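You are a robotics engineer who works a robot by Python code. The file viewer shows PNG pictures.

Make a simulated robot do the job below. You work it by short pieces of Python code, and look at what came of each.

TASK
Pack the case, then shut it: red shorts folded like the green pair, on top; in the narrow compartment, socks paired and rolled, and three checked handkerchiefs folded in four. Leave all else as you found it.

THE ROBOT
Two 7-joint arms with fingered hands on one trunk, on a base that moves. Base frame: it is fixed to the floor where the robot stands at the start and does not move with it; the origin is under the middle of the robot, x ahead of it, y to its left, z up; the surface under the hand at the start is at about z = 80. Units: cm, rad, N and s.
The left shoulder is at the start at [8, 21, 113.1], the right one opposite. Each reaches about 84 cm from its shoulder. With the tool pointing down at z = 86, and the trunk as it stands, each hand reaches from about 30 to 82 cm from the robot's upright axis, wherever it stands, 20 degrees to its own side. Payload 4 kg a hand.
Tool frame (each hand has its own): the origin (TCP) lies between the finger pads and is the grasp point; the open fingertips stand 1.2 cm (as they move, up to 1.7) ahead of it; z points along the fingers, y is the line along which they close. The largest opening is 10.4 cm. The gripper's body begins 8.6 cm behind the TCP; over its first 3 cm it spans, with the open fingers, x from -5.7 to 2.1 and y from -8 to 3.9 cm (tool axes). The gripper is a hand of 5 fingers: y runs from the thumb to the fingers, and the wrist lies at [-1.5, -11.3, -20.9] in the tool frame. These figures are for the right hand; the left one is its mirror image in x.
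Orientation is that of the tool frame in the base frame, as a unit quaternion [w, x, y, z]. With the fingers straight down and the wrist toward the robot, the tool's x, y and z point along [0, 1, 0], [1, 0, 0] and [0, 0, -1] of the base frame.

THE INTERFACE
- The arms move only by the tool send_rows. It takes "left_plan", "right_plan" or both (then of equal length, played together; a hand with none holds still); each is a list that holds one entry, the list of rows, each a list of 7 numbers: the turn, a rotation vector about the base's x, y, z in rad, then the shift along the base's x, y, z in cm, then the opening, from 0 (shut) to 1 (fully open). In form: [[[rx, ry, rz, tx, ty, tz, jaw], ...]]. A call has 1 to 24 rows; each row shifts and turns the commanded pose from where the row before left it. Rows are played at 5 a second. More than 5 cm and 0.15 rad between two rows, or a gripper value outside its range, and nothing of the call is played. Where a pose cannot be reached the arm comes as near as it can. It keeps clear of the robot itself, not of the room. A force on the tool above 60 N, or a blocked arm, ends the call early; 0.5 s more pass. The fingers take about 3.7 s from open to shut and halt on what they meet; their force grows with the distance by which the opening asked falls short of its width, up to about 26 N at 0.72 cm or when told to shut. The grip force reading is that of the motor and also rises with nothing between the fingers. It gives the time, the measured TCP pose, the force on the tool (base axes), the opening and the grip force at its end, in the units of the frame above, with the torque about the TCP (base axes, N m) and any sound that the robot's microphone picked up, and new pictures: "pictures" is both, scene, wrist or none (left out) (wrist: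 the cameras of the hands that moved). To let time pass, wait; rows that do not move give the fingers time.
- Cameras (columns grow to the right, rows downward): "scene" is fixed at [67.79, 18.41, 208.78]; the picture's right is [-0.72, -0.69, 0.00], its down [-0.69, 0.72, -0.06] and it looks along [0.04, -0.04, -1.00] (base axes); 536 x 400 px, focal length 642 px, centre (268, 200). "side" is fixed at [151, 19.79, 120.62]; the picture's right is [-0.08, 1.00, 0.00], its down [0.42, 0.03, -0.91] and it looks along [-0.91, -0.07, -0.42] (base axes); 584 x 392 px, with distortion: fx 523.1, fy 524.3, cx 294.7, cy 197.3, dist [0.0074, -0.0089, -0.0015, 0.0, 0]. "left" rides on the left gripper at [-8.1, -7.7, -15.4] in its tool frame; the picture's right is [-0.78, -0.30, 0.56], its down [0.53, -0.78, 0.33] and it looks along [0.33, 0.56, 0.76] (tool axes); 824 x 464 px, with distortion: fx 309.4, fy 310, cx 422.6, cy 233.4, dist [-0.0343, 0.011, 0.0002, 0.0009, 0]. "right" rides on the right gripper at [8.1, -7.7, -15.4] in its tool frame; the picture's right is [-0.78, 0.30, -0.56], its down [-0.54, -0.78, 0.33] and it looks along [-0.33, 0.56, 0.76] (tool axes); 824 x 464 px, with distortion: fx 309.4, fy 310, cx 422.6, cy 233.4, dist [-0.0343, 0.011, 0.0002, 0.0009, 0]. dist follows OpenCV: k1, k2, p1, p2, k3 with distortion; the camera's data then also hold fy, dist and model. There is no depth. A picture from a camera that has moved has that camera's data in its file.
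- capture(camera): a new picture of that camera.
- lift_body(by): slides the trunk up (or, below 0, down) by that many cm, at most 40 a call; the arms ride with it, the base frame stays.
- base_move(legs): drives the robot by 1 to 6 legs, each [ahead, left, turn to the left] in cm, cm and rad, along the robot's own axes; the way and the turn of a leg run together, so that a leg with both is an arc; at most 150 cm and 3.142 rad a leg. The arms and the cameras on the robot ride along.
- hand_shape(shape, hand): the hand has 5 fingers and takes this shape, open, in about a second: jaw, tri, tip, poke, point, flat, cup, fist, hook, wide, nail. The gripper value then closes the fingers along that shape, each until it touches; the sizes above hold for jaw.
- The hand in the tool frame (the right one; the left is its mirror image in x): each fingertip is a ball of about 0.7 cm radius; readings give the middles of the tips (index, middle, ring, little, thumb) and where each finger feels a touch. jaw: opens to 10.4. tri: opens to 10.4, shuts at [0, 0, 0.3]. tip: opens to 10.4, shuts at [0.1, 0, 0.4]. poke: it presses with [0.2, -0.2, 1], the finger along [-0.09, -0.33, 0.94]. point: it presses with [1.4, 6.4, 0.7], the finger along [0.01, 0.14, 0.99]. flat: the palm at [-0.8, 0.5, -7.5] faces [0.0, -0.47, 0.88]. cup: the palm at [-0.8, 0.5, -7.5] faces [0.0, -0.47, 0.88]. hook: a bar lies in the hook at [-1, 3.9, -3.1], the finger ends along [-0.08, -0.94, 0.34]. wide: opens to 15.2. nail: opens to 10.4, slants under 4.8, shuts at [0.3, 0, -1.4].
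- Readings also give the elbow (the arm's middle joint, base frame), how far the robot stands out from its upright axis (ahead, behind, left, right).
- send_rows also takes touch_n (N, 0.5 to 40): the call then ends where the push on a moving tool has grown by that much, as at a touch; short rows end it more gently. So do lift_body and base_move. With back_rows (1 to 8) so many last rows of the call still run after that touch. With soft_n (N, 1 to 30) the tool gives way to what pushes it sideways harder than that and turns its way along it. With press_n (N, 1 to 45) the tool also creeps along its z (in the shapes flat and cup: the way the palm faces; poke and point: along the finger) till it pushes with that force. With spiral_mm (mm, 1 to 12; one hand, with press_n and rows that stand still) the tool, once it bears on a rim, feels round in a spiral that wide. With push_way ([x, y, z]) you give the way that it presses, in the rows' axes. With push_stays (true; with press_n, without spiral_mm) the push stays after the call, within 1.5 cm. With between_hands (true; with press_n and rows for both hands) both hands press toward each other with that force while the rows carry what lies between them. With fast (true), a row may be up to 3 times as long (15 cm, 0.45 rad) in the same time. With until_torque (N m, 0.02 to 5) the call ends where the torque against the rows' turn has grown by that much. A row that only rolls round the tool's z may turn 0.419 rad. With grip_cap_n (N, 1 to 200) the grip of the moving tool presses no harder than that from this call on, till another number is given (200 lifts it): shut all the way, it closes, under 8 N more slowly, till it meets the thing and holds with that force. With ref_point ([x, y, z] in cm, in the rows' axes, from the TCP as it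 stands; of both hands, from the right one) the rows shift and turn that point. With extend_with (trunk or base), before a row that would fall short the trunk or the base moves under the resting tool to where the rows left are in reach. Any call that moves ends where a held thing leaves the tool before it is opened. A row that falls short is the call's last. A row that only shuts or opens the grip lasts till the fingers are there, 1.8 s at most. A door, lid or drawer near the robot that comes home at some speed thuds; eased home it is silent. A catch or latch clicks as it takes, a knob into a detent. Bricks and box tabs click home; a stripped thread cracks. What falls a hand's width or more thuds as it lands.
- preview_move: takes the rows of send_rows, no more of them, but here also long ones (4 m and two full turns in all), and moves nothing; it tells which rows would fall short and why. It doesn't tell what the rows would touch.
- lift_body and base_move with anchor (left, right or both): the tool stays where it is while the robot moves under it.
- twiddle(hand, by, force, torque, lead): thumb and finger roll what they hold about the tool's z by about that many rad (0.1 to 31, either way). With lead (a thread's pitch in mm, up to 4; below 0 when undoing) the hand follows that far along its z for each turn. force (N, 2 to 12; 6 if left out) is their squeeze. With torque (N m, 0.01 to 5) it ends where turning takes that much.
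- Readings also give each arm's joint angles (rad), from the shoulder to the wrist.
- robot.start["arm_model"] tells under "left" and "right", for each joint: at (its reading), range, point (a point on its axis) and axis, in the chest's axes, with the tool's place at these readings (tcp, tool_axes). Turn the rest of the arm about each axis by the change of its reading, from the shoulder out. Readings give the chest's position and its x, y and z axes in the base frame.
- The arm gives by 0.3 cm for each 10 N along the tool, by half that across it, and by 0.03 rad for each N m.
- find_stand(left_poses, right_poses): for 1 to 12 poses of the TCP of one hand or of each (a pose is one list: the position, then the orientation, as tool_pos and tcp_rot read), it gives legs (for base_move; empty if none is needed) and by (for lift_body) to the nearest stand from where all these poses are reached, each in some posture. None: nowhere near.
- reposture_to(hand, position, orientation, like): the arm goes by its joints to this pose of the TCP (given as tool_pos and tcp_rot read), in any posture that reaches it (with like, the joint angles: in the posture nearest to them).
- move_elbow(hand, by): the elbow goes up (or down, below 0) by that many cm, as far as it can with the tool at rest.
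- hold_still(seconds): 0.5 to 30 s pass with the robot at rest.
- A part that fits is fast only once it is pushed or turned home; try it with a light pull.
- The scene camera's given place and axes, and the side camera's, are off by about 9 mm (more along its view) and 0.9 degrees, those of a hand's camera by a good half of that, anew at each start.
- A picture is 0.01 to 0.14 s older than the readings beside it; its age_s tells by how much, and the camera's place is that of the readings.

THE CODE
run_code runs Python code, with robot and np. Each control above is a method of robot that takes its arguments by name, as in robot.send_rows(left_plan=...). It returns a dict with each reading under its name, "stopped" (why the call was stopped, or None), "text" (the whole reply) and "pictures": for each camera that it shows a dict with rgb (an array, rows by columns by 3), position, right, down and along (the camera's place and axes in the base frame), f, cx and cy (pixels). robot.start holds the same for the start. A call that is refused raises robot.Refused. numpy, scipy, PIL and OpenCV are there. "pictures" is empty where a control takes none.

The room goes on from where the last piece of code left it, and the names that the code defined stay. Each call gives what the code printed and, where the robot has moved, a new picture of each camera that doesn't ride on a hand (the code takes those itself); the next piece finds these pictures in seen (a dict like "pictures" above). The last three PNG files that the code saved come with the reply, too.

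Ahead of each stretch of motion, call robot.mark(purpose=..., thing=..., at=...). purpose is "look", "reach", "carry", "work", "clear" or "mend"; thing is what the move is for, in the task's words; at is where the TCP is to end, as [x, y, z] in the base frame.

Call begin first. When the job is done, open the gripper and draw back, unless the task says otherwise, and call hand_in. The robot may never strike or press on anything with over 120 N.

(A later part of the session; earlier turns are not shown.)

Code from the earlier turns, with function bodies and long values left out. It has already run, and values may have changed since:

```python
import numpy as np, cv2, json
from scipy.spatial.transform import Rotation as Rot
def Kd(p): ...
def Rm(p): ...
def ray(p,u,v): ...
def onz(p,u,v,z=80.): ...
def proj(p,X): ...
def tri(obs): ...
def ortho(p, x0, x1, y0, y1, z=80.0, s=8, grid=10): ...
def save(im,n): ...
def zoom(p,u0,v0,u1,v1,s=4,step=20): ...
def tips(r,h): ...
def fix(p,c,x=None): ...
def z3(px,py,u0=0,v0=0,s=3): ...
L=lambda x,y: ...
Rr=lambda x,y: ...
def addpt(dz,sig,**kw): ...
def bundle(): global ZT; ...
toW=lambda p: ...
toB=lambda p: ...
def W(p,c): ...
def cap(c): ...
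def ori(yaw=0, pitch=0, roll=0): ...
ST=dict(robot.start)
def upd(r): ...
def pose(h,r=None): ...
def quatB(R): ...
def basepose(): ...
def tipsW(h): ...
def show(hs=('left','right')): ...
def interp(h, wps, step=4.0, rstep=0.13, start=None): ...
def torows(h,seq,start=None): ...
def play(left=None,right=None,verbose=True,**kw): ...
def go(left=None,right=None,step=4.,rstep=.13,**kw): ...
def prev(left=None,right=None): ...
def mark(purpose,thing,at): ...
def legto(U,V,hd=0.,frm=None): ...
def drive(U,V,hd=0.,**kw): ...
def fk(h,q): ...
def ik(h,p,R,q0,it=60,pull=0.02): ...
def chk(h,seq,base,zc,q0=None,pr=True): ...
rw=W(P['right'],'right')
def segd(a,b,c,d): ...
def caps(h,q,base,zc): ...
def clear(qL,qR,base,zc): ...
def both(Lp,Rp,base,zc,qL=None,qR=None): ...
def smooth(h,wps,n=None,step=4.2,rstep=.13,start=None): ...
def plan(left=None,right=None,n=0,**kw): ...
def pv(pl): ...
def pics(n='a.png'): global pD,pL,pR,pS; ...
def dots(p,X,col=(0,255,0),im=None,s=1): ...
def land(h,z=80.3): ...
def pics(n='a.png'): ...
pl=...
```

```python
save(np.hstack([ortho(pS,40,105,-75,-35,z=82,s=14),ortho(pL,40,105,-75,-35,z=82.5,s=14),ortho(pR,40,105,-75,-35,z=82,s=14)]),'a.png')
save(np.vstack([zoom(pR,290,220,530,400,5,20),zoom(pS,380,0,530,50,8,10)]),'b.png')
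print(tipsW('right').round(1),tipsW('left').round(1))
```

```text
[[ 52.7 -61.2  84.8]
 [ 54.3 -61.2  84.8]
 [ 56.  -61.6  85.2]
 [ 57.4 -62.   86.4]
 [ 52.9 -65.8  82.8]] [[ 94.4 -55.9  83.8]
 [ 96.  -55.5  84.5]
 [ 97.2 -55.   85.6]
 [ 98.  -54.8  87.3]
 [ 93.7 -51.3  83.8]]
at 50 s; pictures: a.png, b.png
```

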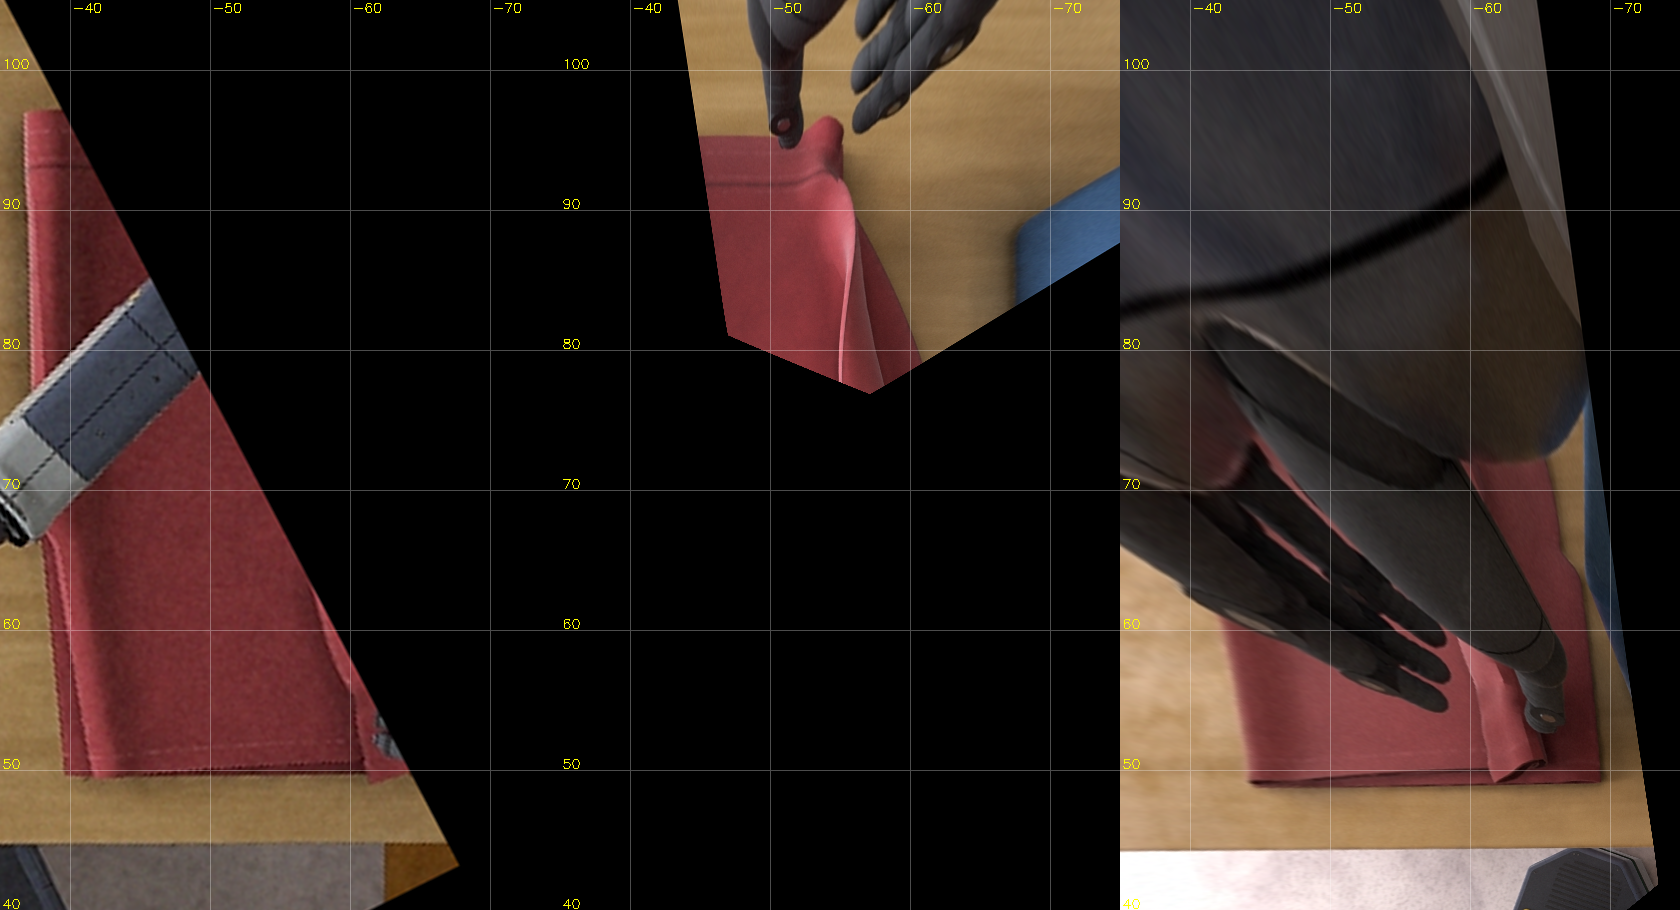

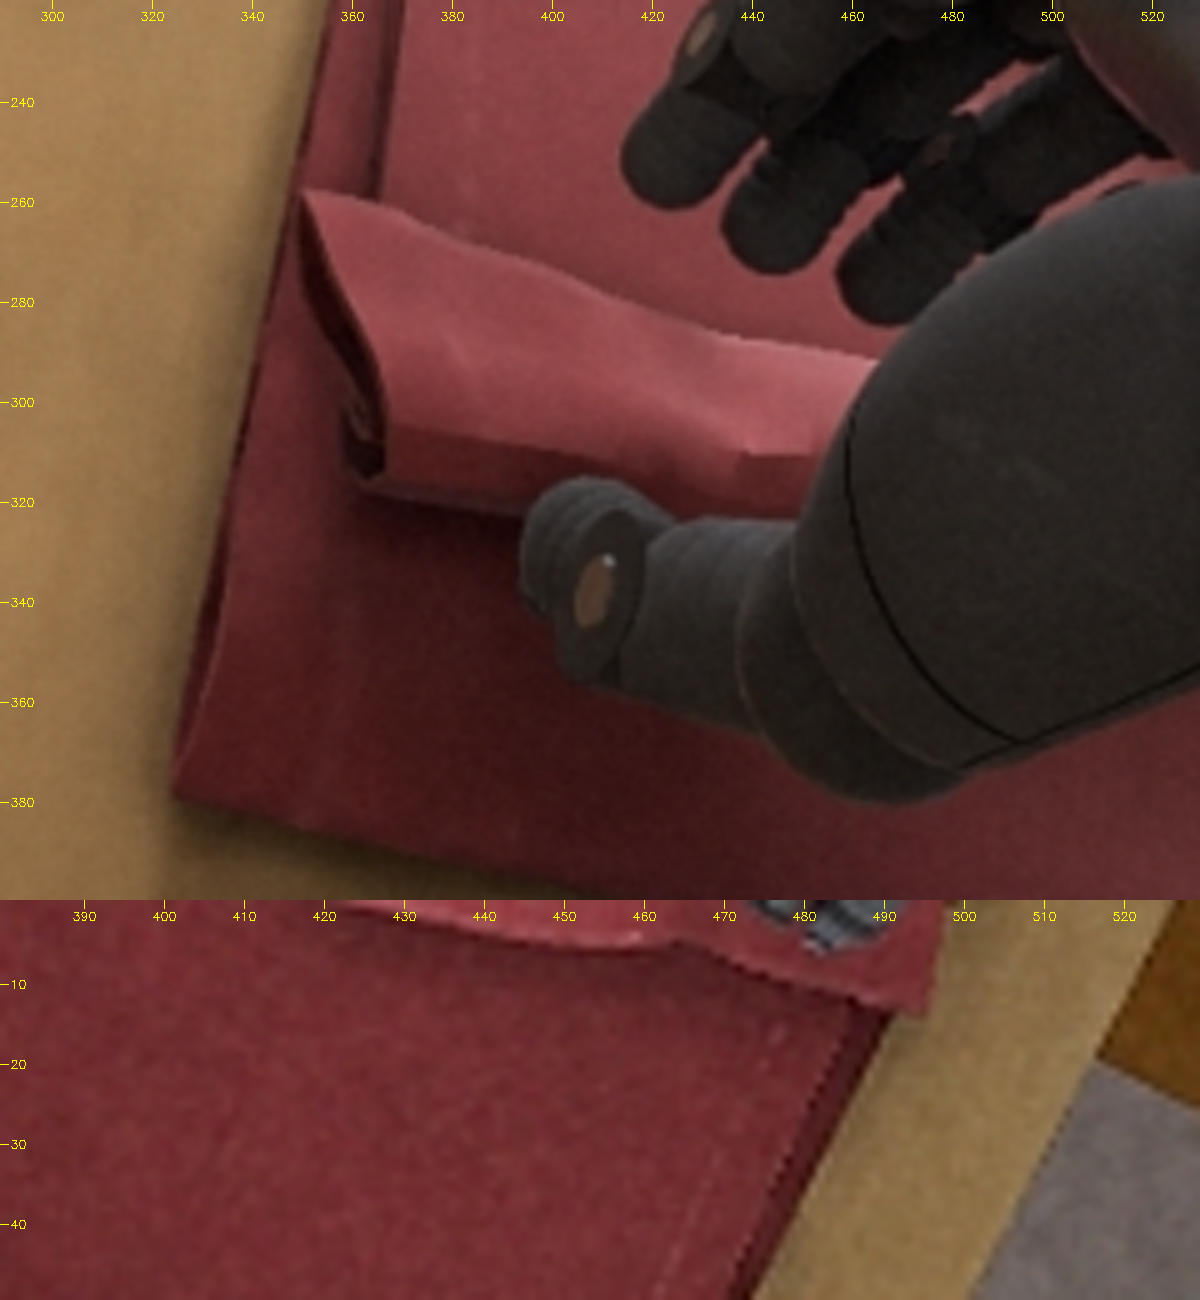

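```python
print(tri([(pS,495.5,13.5),(pR,350.5,257.5)]))
mark('mend','red shorts, turned edge',(66,-52.5,82.4))
RL=ori(-80,-2,0)
pl=plan(left=[((90,-52.5,89),ori(-76,3,20),.2),((72,-51,88),ori(-80,0,4),.08),((66,-51.5,84),RL,.08)],right=[((52.5,-65,91),ori(75,15,0),.45),((54,-74,100),ori(30,0,0),.7)])
pv(pl)
r=play(**pl);pics()
save(np.hstack([ortho(pS,40,105,-75,-35,z=82,s=14),ortho(pL,40,105,-75,-35,z=82,s=14),ortho(pR,40,105,-75,-35,z=82,s=14)]),'b.png')
print(tipsW('left').round(1))
```

```text
(array([ 49.06004211, -61.63065345,  81.93025034]), [array([-0.3, -0.3]), array([-1.1, -1. ])])
9 rows: every row is in reach
left fingertips at the last pose, as now bent (base frame): [[78.5, -32.5, 83.5], [80.0, -31.9, 83.5], [81.5, -31.2, 83.9], [82.9, -30.7, 85.1], [76.9, -28.2, 83.8]]
right fingertips at the last pose, as now bent (base frame): [[74.2, -53.1, 99.6], [75.5, -54.3, 99.6], [76.7, -55.4, 100.0], [77.9, -56.2, 101.2], [71.2, -57.2, 99.7]]
| left joints allow a turn about the tool's z of: [2.094, -3.316] | right joints allow a turn about the tool's z of: [1.92, -1.571]
left p [ 65.97 -51.53  83.97] y [ 0.17 -0.98 -0.03] z [-0.    0.03 -1.  ] open 0.89 grip 0.1 F [-0.2  0.9  2.2] elb [ 60. -13.  94.] q [ 0.34  0.93 -1.16  1.55  0.93 -1.27 -0.09]
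right p [ 53.91 -73.96  99.98] y [0.86 0.51 0.01] z [ 0.01  0.   -1.  ] open 7.08 grip 0.0 F [ 2.1 -0.1 -2.3] elb [ 21. -82. 101.] q [ 1.19  1.22 -0.92  1.74  1.57 -1.66 -0.44]
base [ 21.198 -31.955  -0.346] chest z 113.52 t 53.3 stopped None
[[ 65.6 -52.7  83.6]
 [ 67.2 -52.4  83.5]
 [ 68.9 -52.2  84. ]
 [ 70.4 -52.2  85.1]
 [ 65.9 -50.3  83.7]]
at 53 s; pictures: scene, side, a.png, b.png
```

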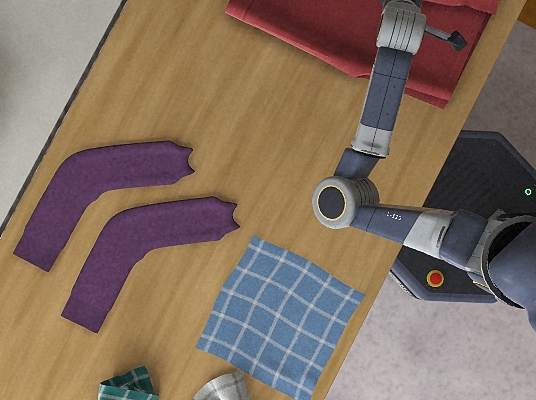

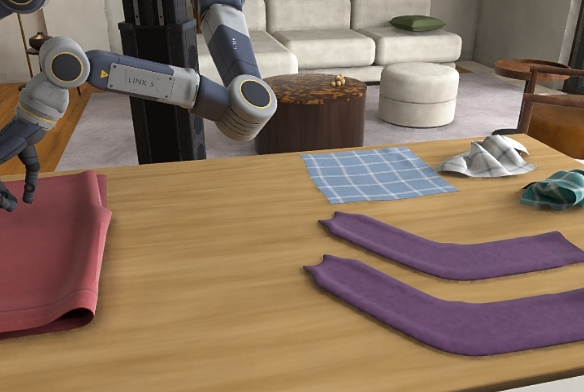

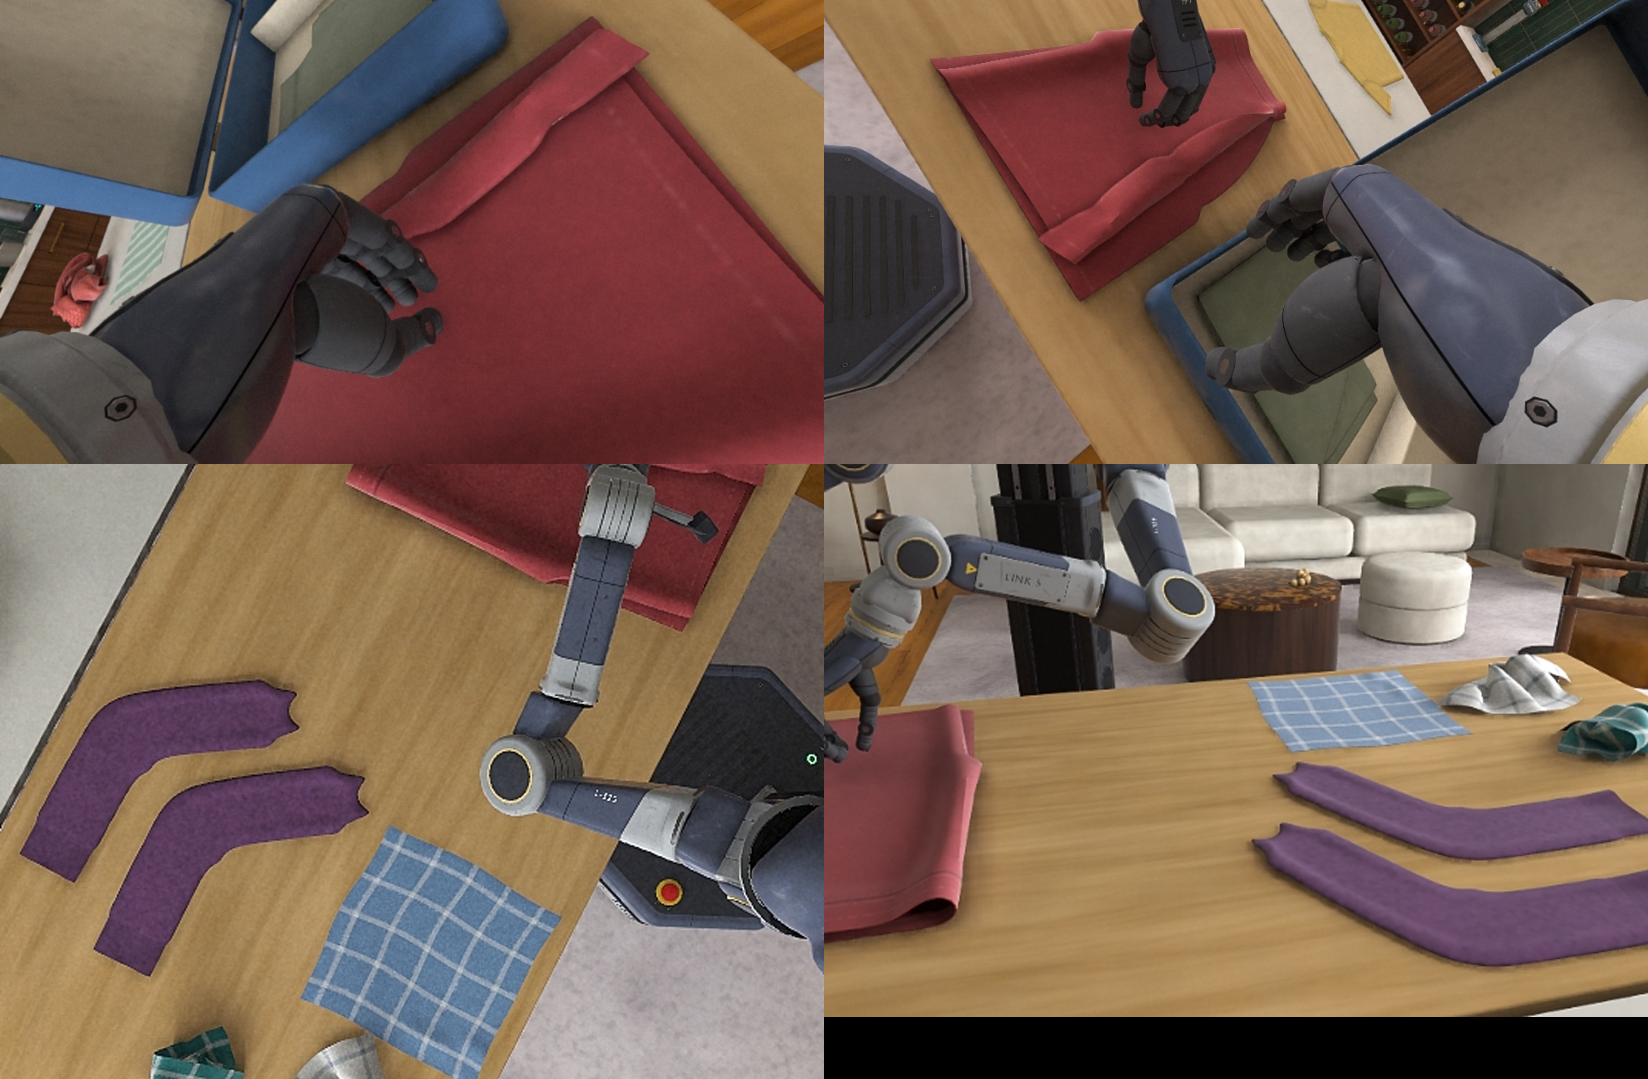

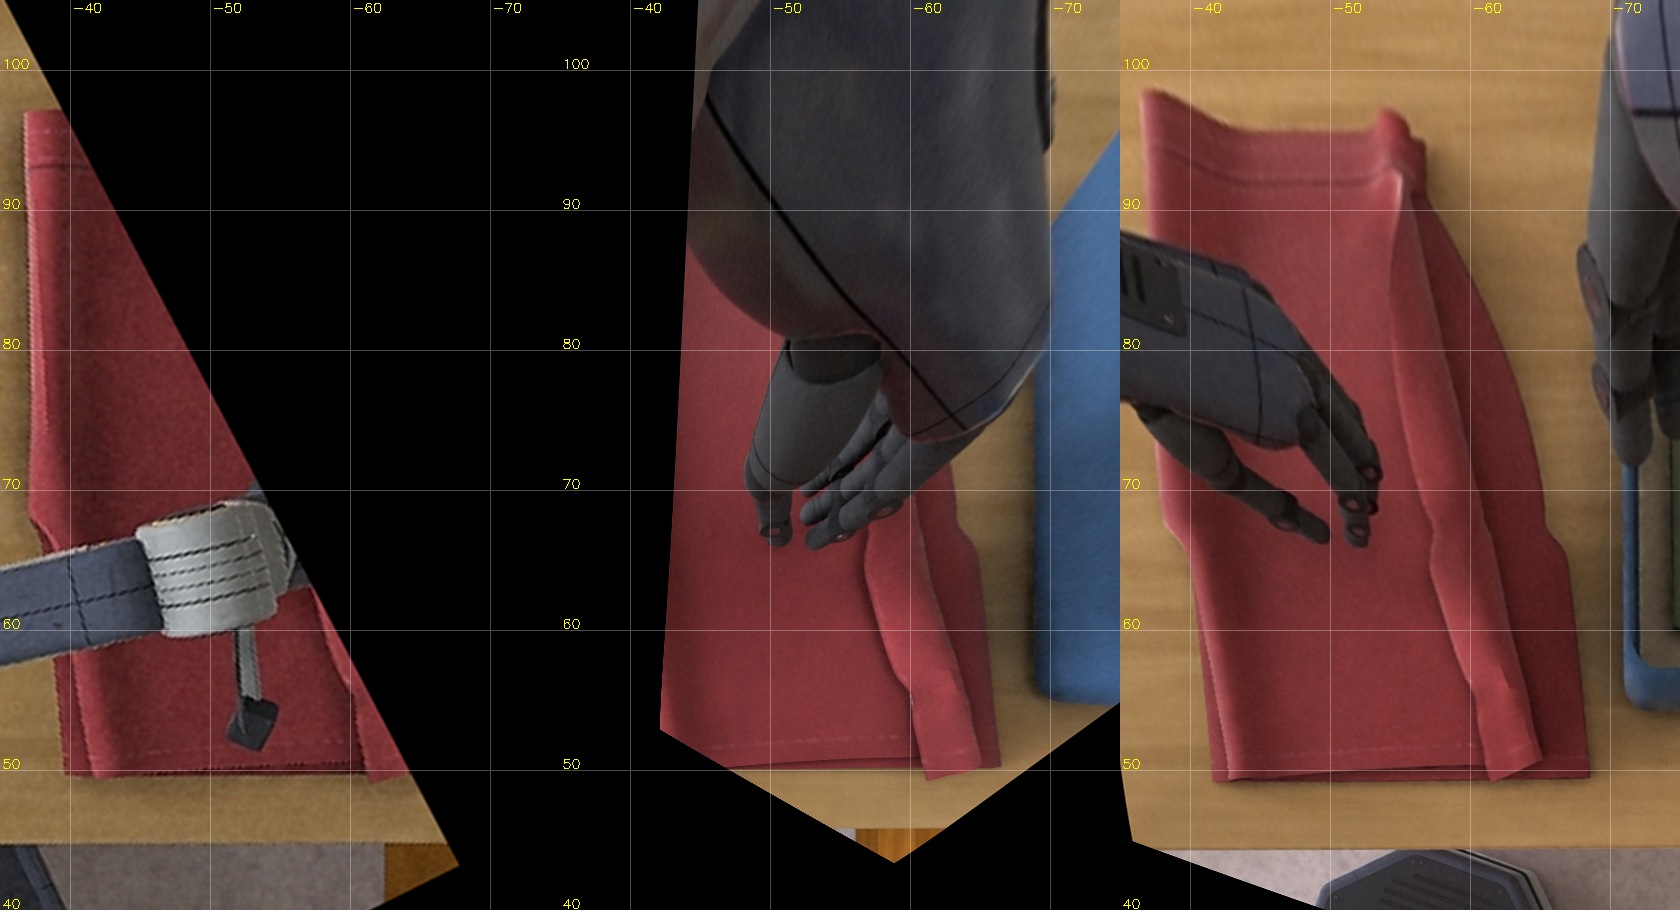

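```python
mark('mend','red shorts, stroke the edge open',(63.5,-65,83.2))
pl=plan(left=[((64,-53.5,82.05),None,None),((63.8,-57.5,82.0),None,None),((63.8,-61,82.4),None,None),((63.8,-64.8,83.0),None,None)],n=14)
r=play(**pl);pics()
```

```text
| left joints allow a turn about the tool's z of: [1.047, -1.571]
left p [ 63.79 -64.78  82.99] y [ 0.17 -0.98 -0.04] z [-0.    0.04 -1.  ] open 0.94 grip 0.2 F [0.  0.  0.5] elb [ 60. -24.  98.] q [-0.1   1.08 -1.11  1.13  0.92 -1.11  0.02]
base [ 21.198 -31.955  -0.346] chest z 113.51 t 56.6 stopped None
at 57 s; pictures: scene, side, a.png
```

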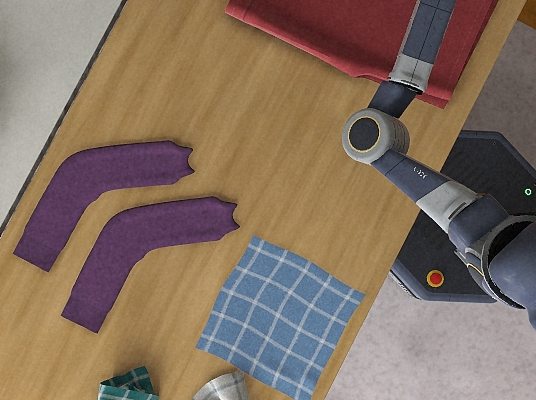

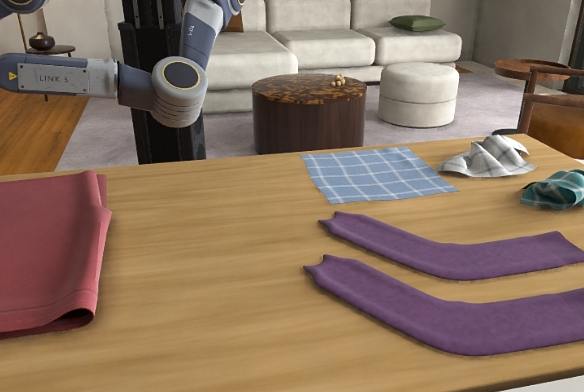

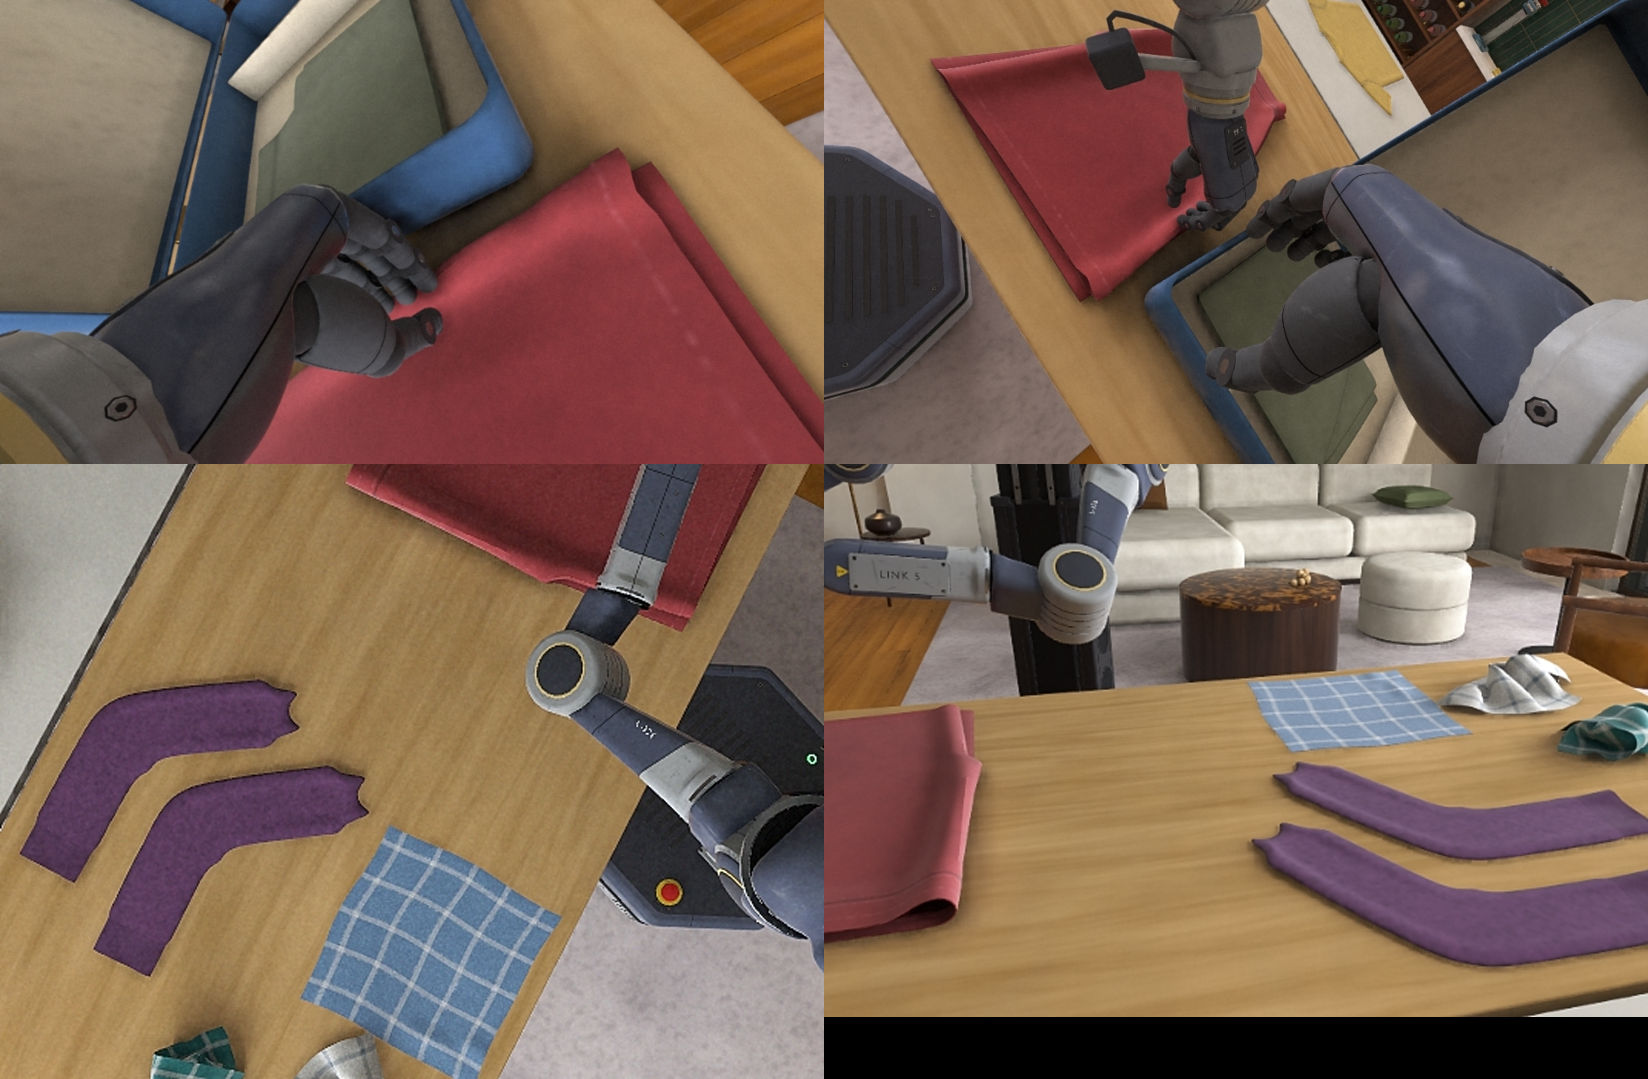

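```python
def onV(p,u,v,V):
    r=ray(p,u,v);o=np.array(p['position']);return o+r*(V-o[1])/r[1]
def onU(p,u,v,U):
    r=ray(p,u,v);o=np.array(p['position']);return o+r*(U-o[0])/r[0]
for uv in[(580,105),(690,0),(567,85),(651,0)]: print(onV(rw,*uv,-70.7).round(1))
def ride(p,R,frm,to):
    # pose to take now (base at frm) so as to be at p,R when the base is at to
    Rz=Rot.from_euler('z',frm[2]-to[2])
    return Rz.apply(np.array(p,float)-[to[0],to[1],0])+[frm[0],frm[1],0],Rz*R
b0=basepose();b1=np.array([21,-52,0.])
RL=ori(-12);RR=ori(12)
a,Ra=ride((68,-41,93),RL,b0,b1);c,Rc=ride((64,-63,93),RR,b0,b1);print(a,c)
pl=plan(left=[((65,-60,89),ori(-70),.3),(a,Ra,.75)],right=[((55,-72,98),ori(22),.72),(c,Rc,.75)])
pv(pl)
```

```text
[ 91.2 -70.7  87.9]
[ 96.7 -70.7 106.8]
[ 98.2 -70.7  86.3]
[102.8 -70.7 103. ]
[ 69.14363953 -37.54638825  93.        ] [ 57.91966556 -56.88604719  93.        ]
8 rows: every row is in reach
left fingertips at the last pose, as now bent (base frame): [[77.9, -16.9, 92.6], [78.4, -15.3, 92.6], [78.8, -13.7, 93.0], [79.5, -12.2, 94.2], [75.9, -15.7, 92.7]]
right fingertips at the last pose, as now bent (base frame): [[76.0, -36.5, 92.6], [76.3, -38.2, 92.6], [76.6, -39.8, 93.0], [76.7, -41.3, 94.2], [67.5, -38.5, 92.7]]
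at 57 s; pictures: scene, side
```

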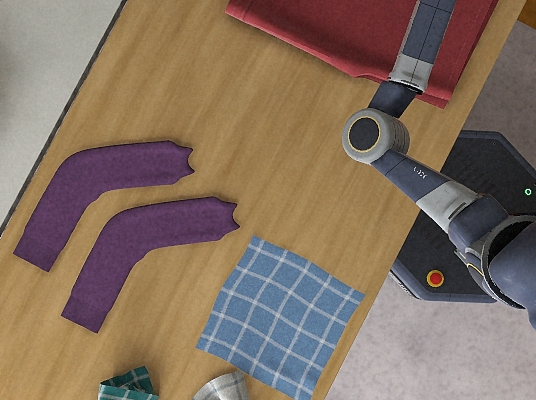

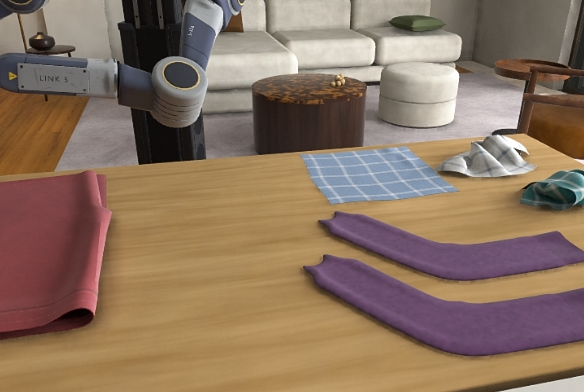

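```python
mark('reach','red shorts, cross-fold line',(69.7,-62,82))
r=play(**pl)
r=drive(*b1)
pics()
save(np.hstack([ortho(pS,40,105,-75,-30,z=81.3,s=12),ortho(pL,40,105,-75,-30,z=81.3,s=12),ortho(pR,40,105,-75,-30,z=81.3,s=12)]),'b.png')
```

```text
| left joints allow a turn about the tool's z of: [3.665, -2.269] | right joints allow a turn about the tool's z of: [1.92, -3.84]
left p [ 69.17 -37.53  93.03] y [ 0.85 -0.53 -0.  ] z [-0. -0. -1.] open 7.78 grip 0.0 F [ 0.4  0.4 -0.6] elb [59. -7. 95.] q [ 0.62  0.96 -1.08  2.02  0.63 -1.73  0.68]
right p [ 57.91 -56.88  93.06] y [ 0.99 -0.14 -0.  ] z [-0.  0. -1.] open 7.66 grip 0.0 F [-0.8 -0.2 -1.1] elb [ 32. -79. 100.] q [ 0.76  1.13 -1.28  2.16  0.77 -1.68  0.91]
base [ 21.198 -31.955  -0.346] chest z 113.54 t 58.8 stopped None
left p [ 68.19 -40.66  93.  ] y [ 0.98 -0.21 -0.  ] z [-0.01 -0.   -1.  ] open 7.78 grip 0.0 F [-1.1  0.9 -0.2] elb [ 48. -15.  95.] q [ 0.62  0.96 -1.08  2.02  0.63 -1.74  0.68]
right p [ 64.04 -62.58  93.  ] y [ 0.98  0.2  -0.  ] z [-0.  0. -1.] open 7.66 grip 0.1 F [ 1.   0.3 -0.8] elb [ 47. -92. 100.] q [ 0.76  1.13 -1.29  2.16  0.77 -1.67  0.91]
base [ 21.466 -51.04   -0.007] chest z 113.54 t 60.8 stopped None
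at 61 s; pictures: scene, side, a.png, b.png
```

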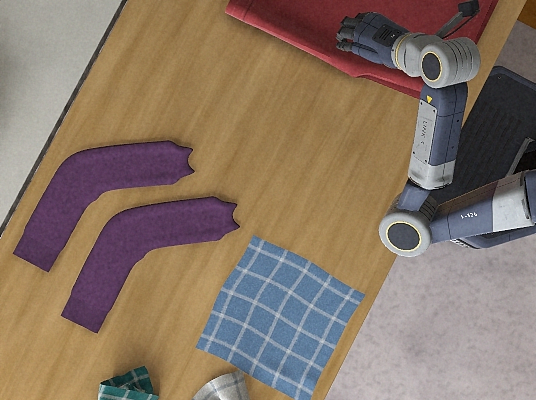

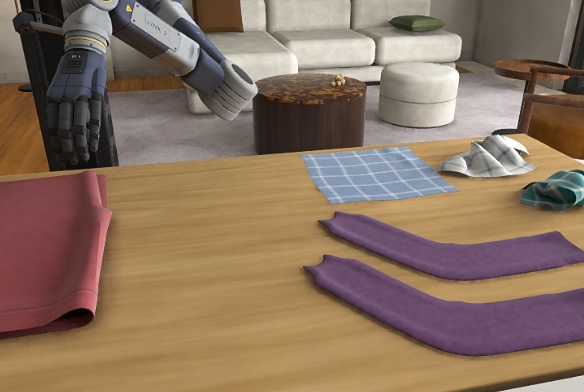

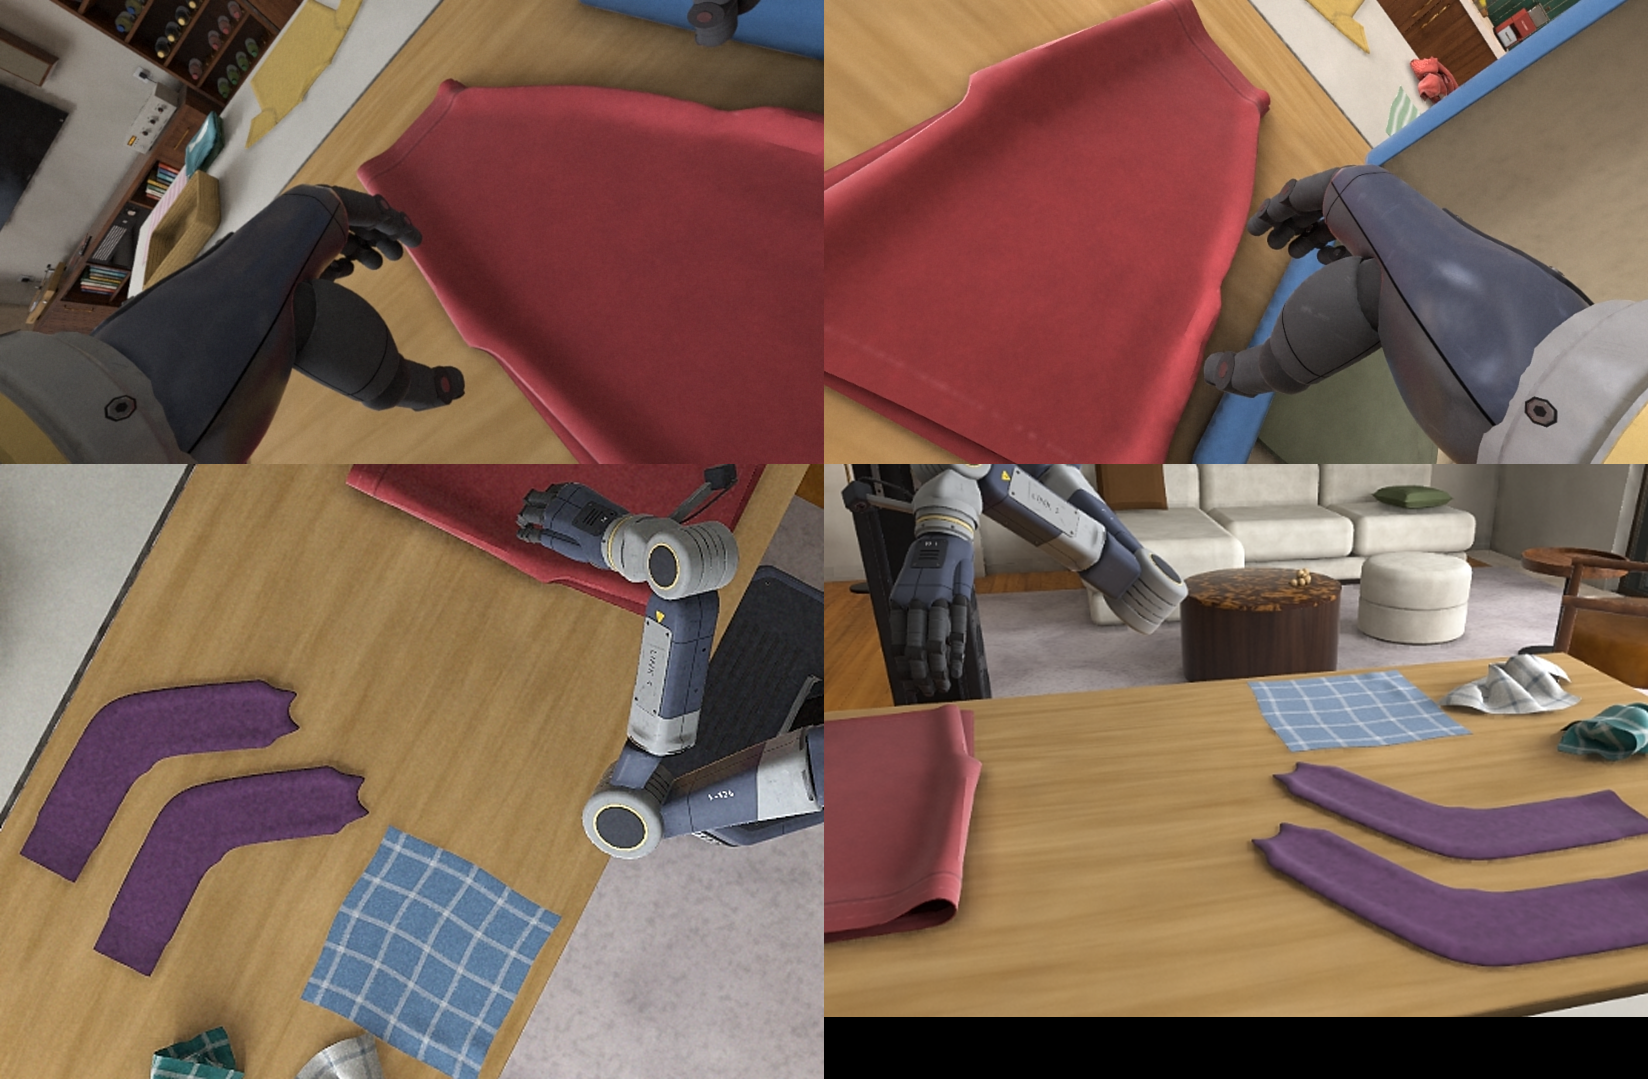

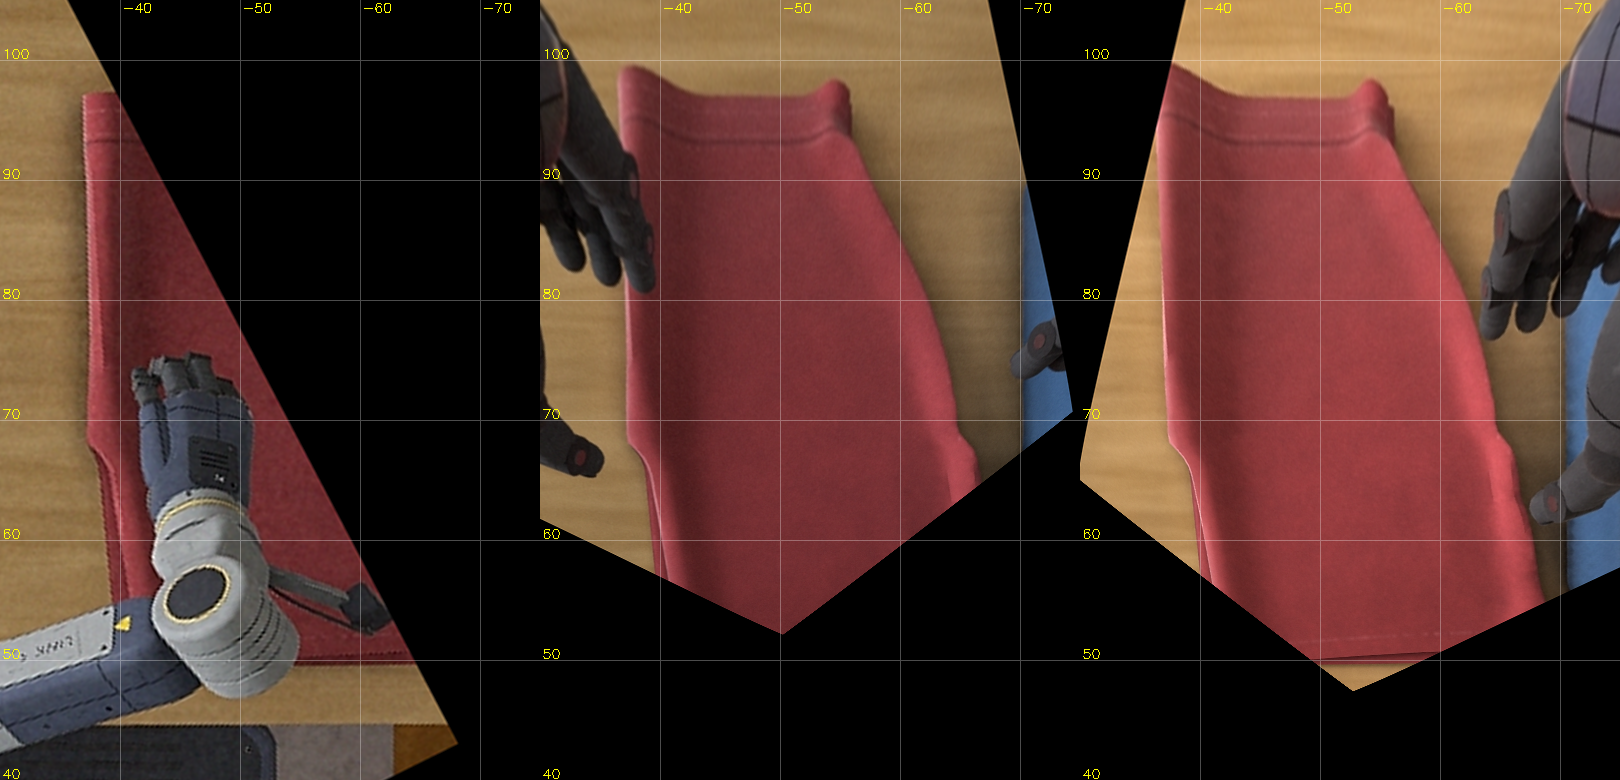

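```python
RL=ori(-14,1);RR=ori(14,1)
pl=plan(left=[((69.7,-41.8,86),RL,.76),((69.7,-42,82.3),RL,.76)],right=[((69.5,-61,86),RR,.76),((69.7,-60.8,82.3),RR,.76)],n=8)
r=play(**pl)
r=go(left=[(None,None,None,5)],right=[(None,None,None,5)],press_n=6)
pics('b.png')
mark('work','red shorts, pinch up the cross fold',(69.7,-60.8,82))
r=go(left=[(None,None,0.,13),(None,None,None,2)],right=[(None,None,0.,13),(None,None,None,2)],press_n=6)
print(ST['left_fingertips'],ST['right_fingertips'])
pics()
```

```text
| left joints allow a turn about the tool's z of: [3.491, -0.873] | right joints allow a turn about the tool's z of: [1.047, -3.491]
left p [ 69.66 -41.97  82.3 ] y [ 0.97 -0.24  0.02] z [ 0.02 -0.01 -1.  ] open 7.8 grip 0.1 F [0.4 1.1 0.1] elb [ 42. -16.  90.] q [ 0.75  0.7  -1.34  1.89  0.37 -1.4   0.58]
right p [ 69.75 -60.87  82.3 ] y [0.97 0.24 0.01] z [ 0.01  0.01 -1.  ] open 7.82 grip 0.0 F [-0.8  0.9 -0.8] elb [ 45. -91.  95.] q [ 0.78  0.93 -1.53  1.88  0.51 -1.31  0.78]
base [ 21.466 -51.04   -0.007] chest z 113.52 t 63.6 stopped None
| left_mean force: [0.25, 1.21, 1.7] | right_mean force: [0.94, 0.81, 1.48] | left joints allow a turn about the tool's z of: [3.491, -1.047] | right joints allow a turn about the tool's z of: [1.047, -3.491]
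left p [ 69.63 -41.92  81.61] y [ 0.97 -0.24  0.02] z [ 0.02 -0.01 -1.  ] open 7.8 grip 0.1 F [0.6 1.8 3.4] elb [ 41. -16.  89.] q [ 0.76  0.68 -1.36  1.88  0.36 -1.38  0.57]
right p [ 69.74 -60.82  81.45] y [0.97 0.24 0.02] z [ 0.01  0.01 -1.  ] open 7.8 grip 0.1 F [2.6 0.7 8.9] elb [ 44. -91.  95.] q [ 0.79  0.91 -1.55  1.87  0.48 -1.28  0.78]
base [ 21.466 -51.04   -0.007] chest z 113.55 t 64.8 stopped None
| left_mean force: [0.95, -0.51, 5.88] | right_mean force: [1.09, 2.5, 5.71] | left joints allow a turn about the tool's z of: [3.491, -1.047] | right joints allow a turn about the tool's z of: [1.047, -3.491]
left p [ 69.7  -41.99  81.55] y [ 0.97 -0.24  0.03] z [ 0.02 -0.01 -1.  ] open 0.86 grip 26.3 F [ 1.7 -1.6  7.5] elb [ 41. -16.  89.] q [ 0.76  0.68 -1.36  1.88  0.35 -1.38  0.57]
right p [ 69.83 -60.67  81.49] y [0.97 0.25 0.02] z [ 0.02  0.01 -1.  ] open 1.2 grip 25.8 F [1.1 1.2 5.8] elb [ 44. -91.  94.] q [ 0.79  0.9  -1.54  1.87  0.48 -1.28  0.77]
base [ 21.466 -51.04   -0.007] chest z 113.53 t 72.7 stopped None
[[-0.56, 1.28, 0.35], [1.12, 1.23, 0.39], [2.79, 0.72, 0.15], [4.29, 0.87, -1.16], [-0.13, -0.45, 0.03]] [[0.59, 1.52, 0.38], [-1.1, 1.47, 0.44], [-2.81, 1.06, 0.09], [-4.35, 0.98, -1.35], [0.17, -0.49, -0.03]]
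at 73 s; pictures: scene, side, b.png, a.png
```

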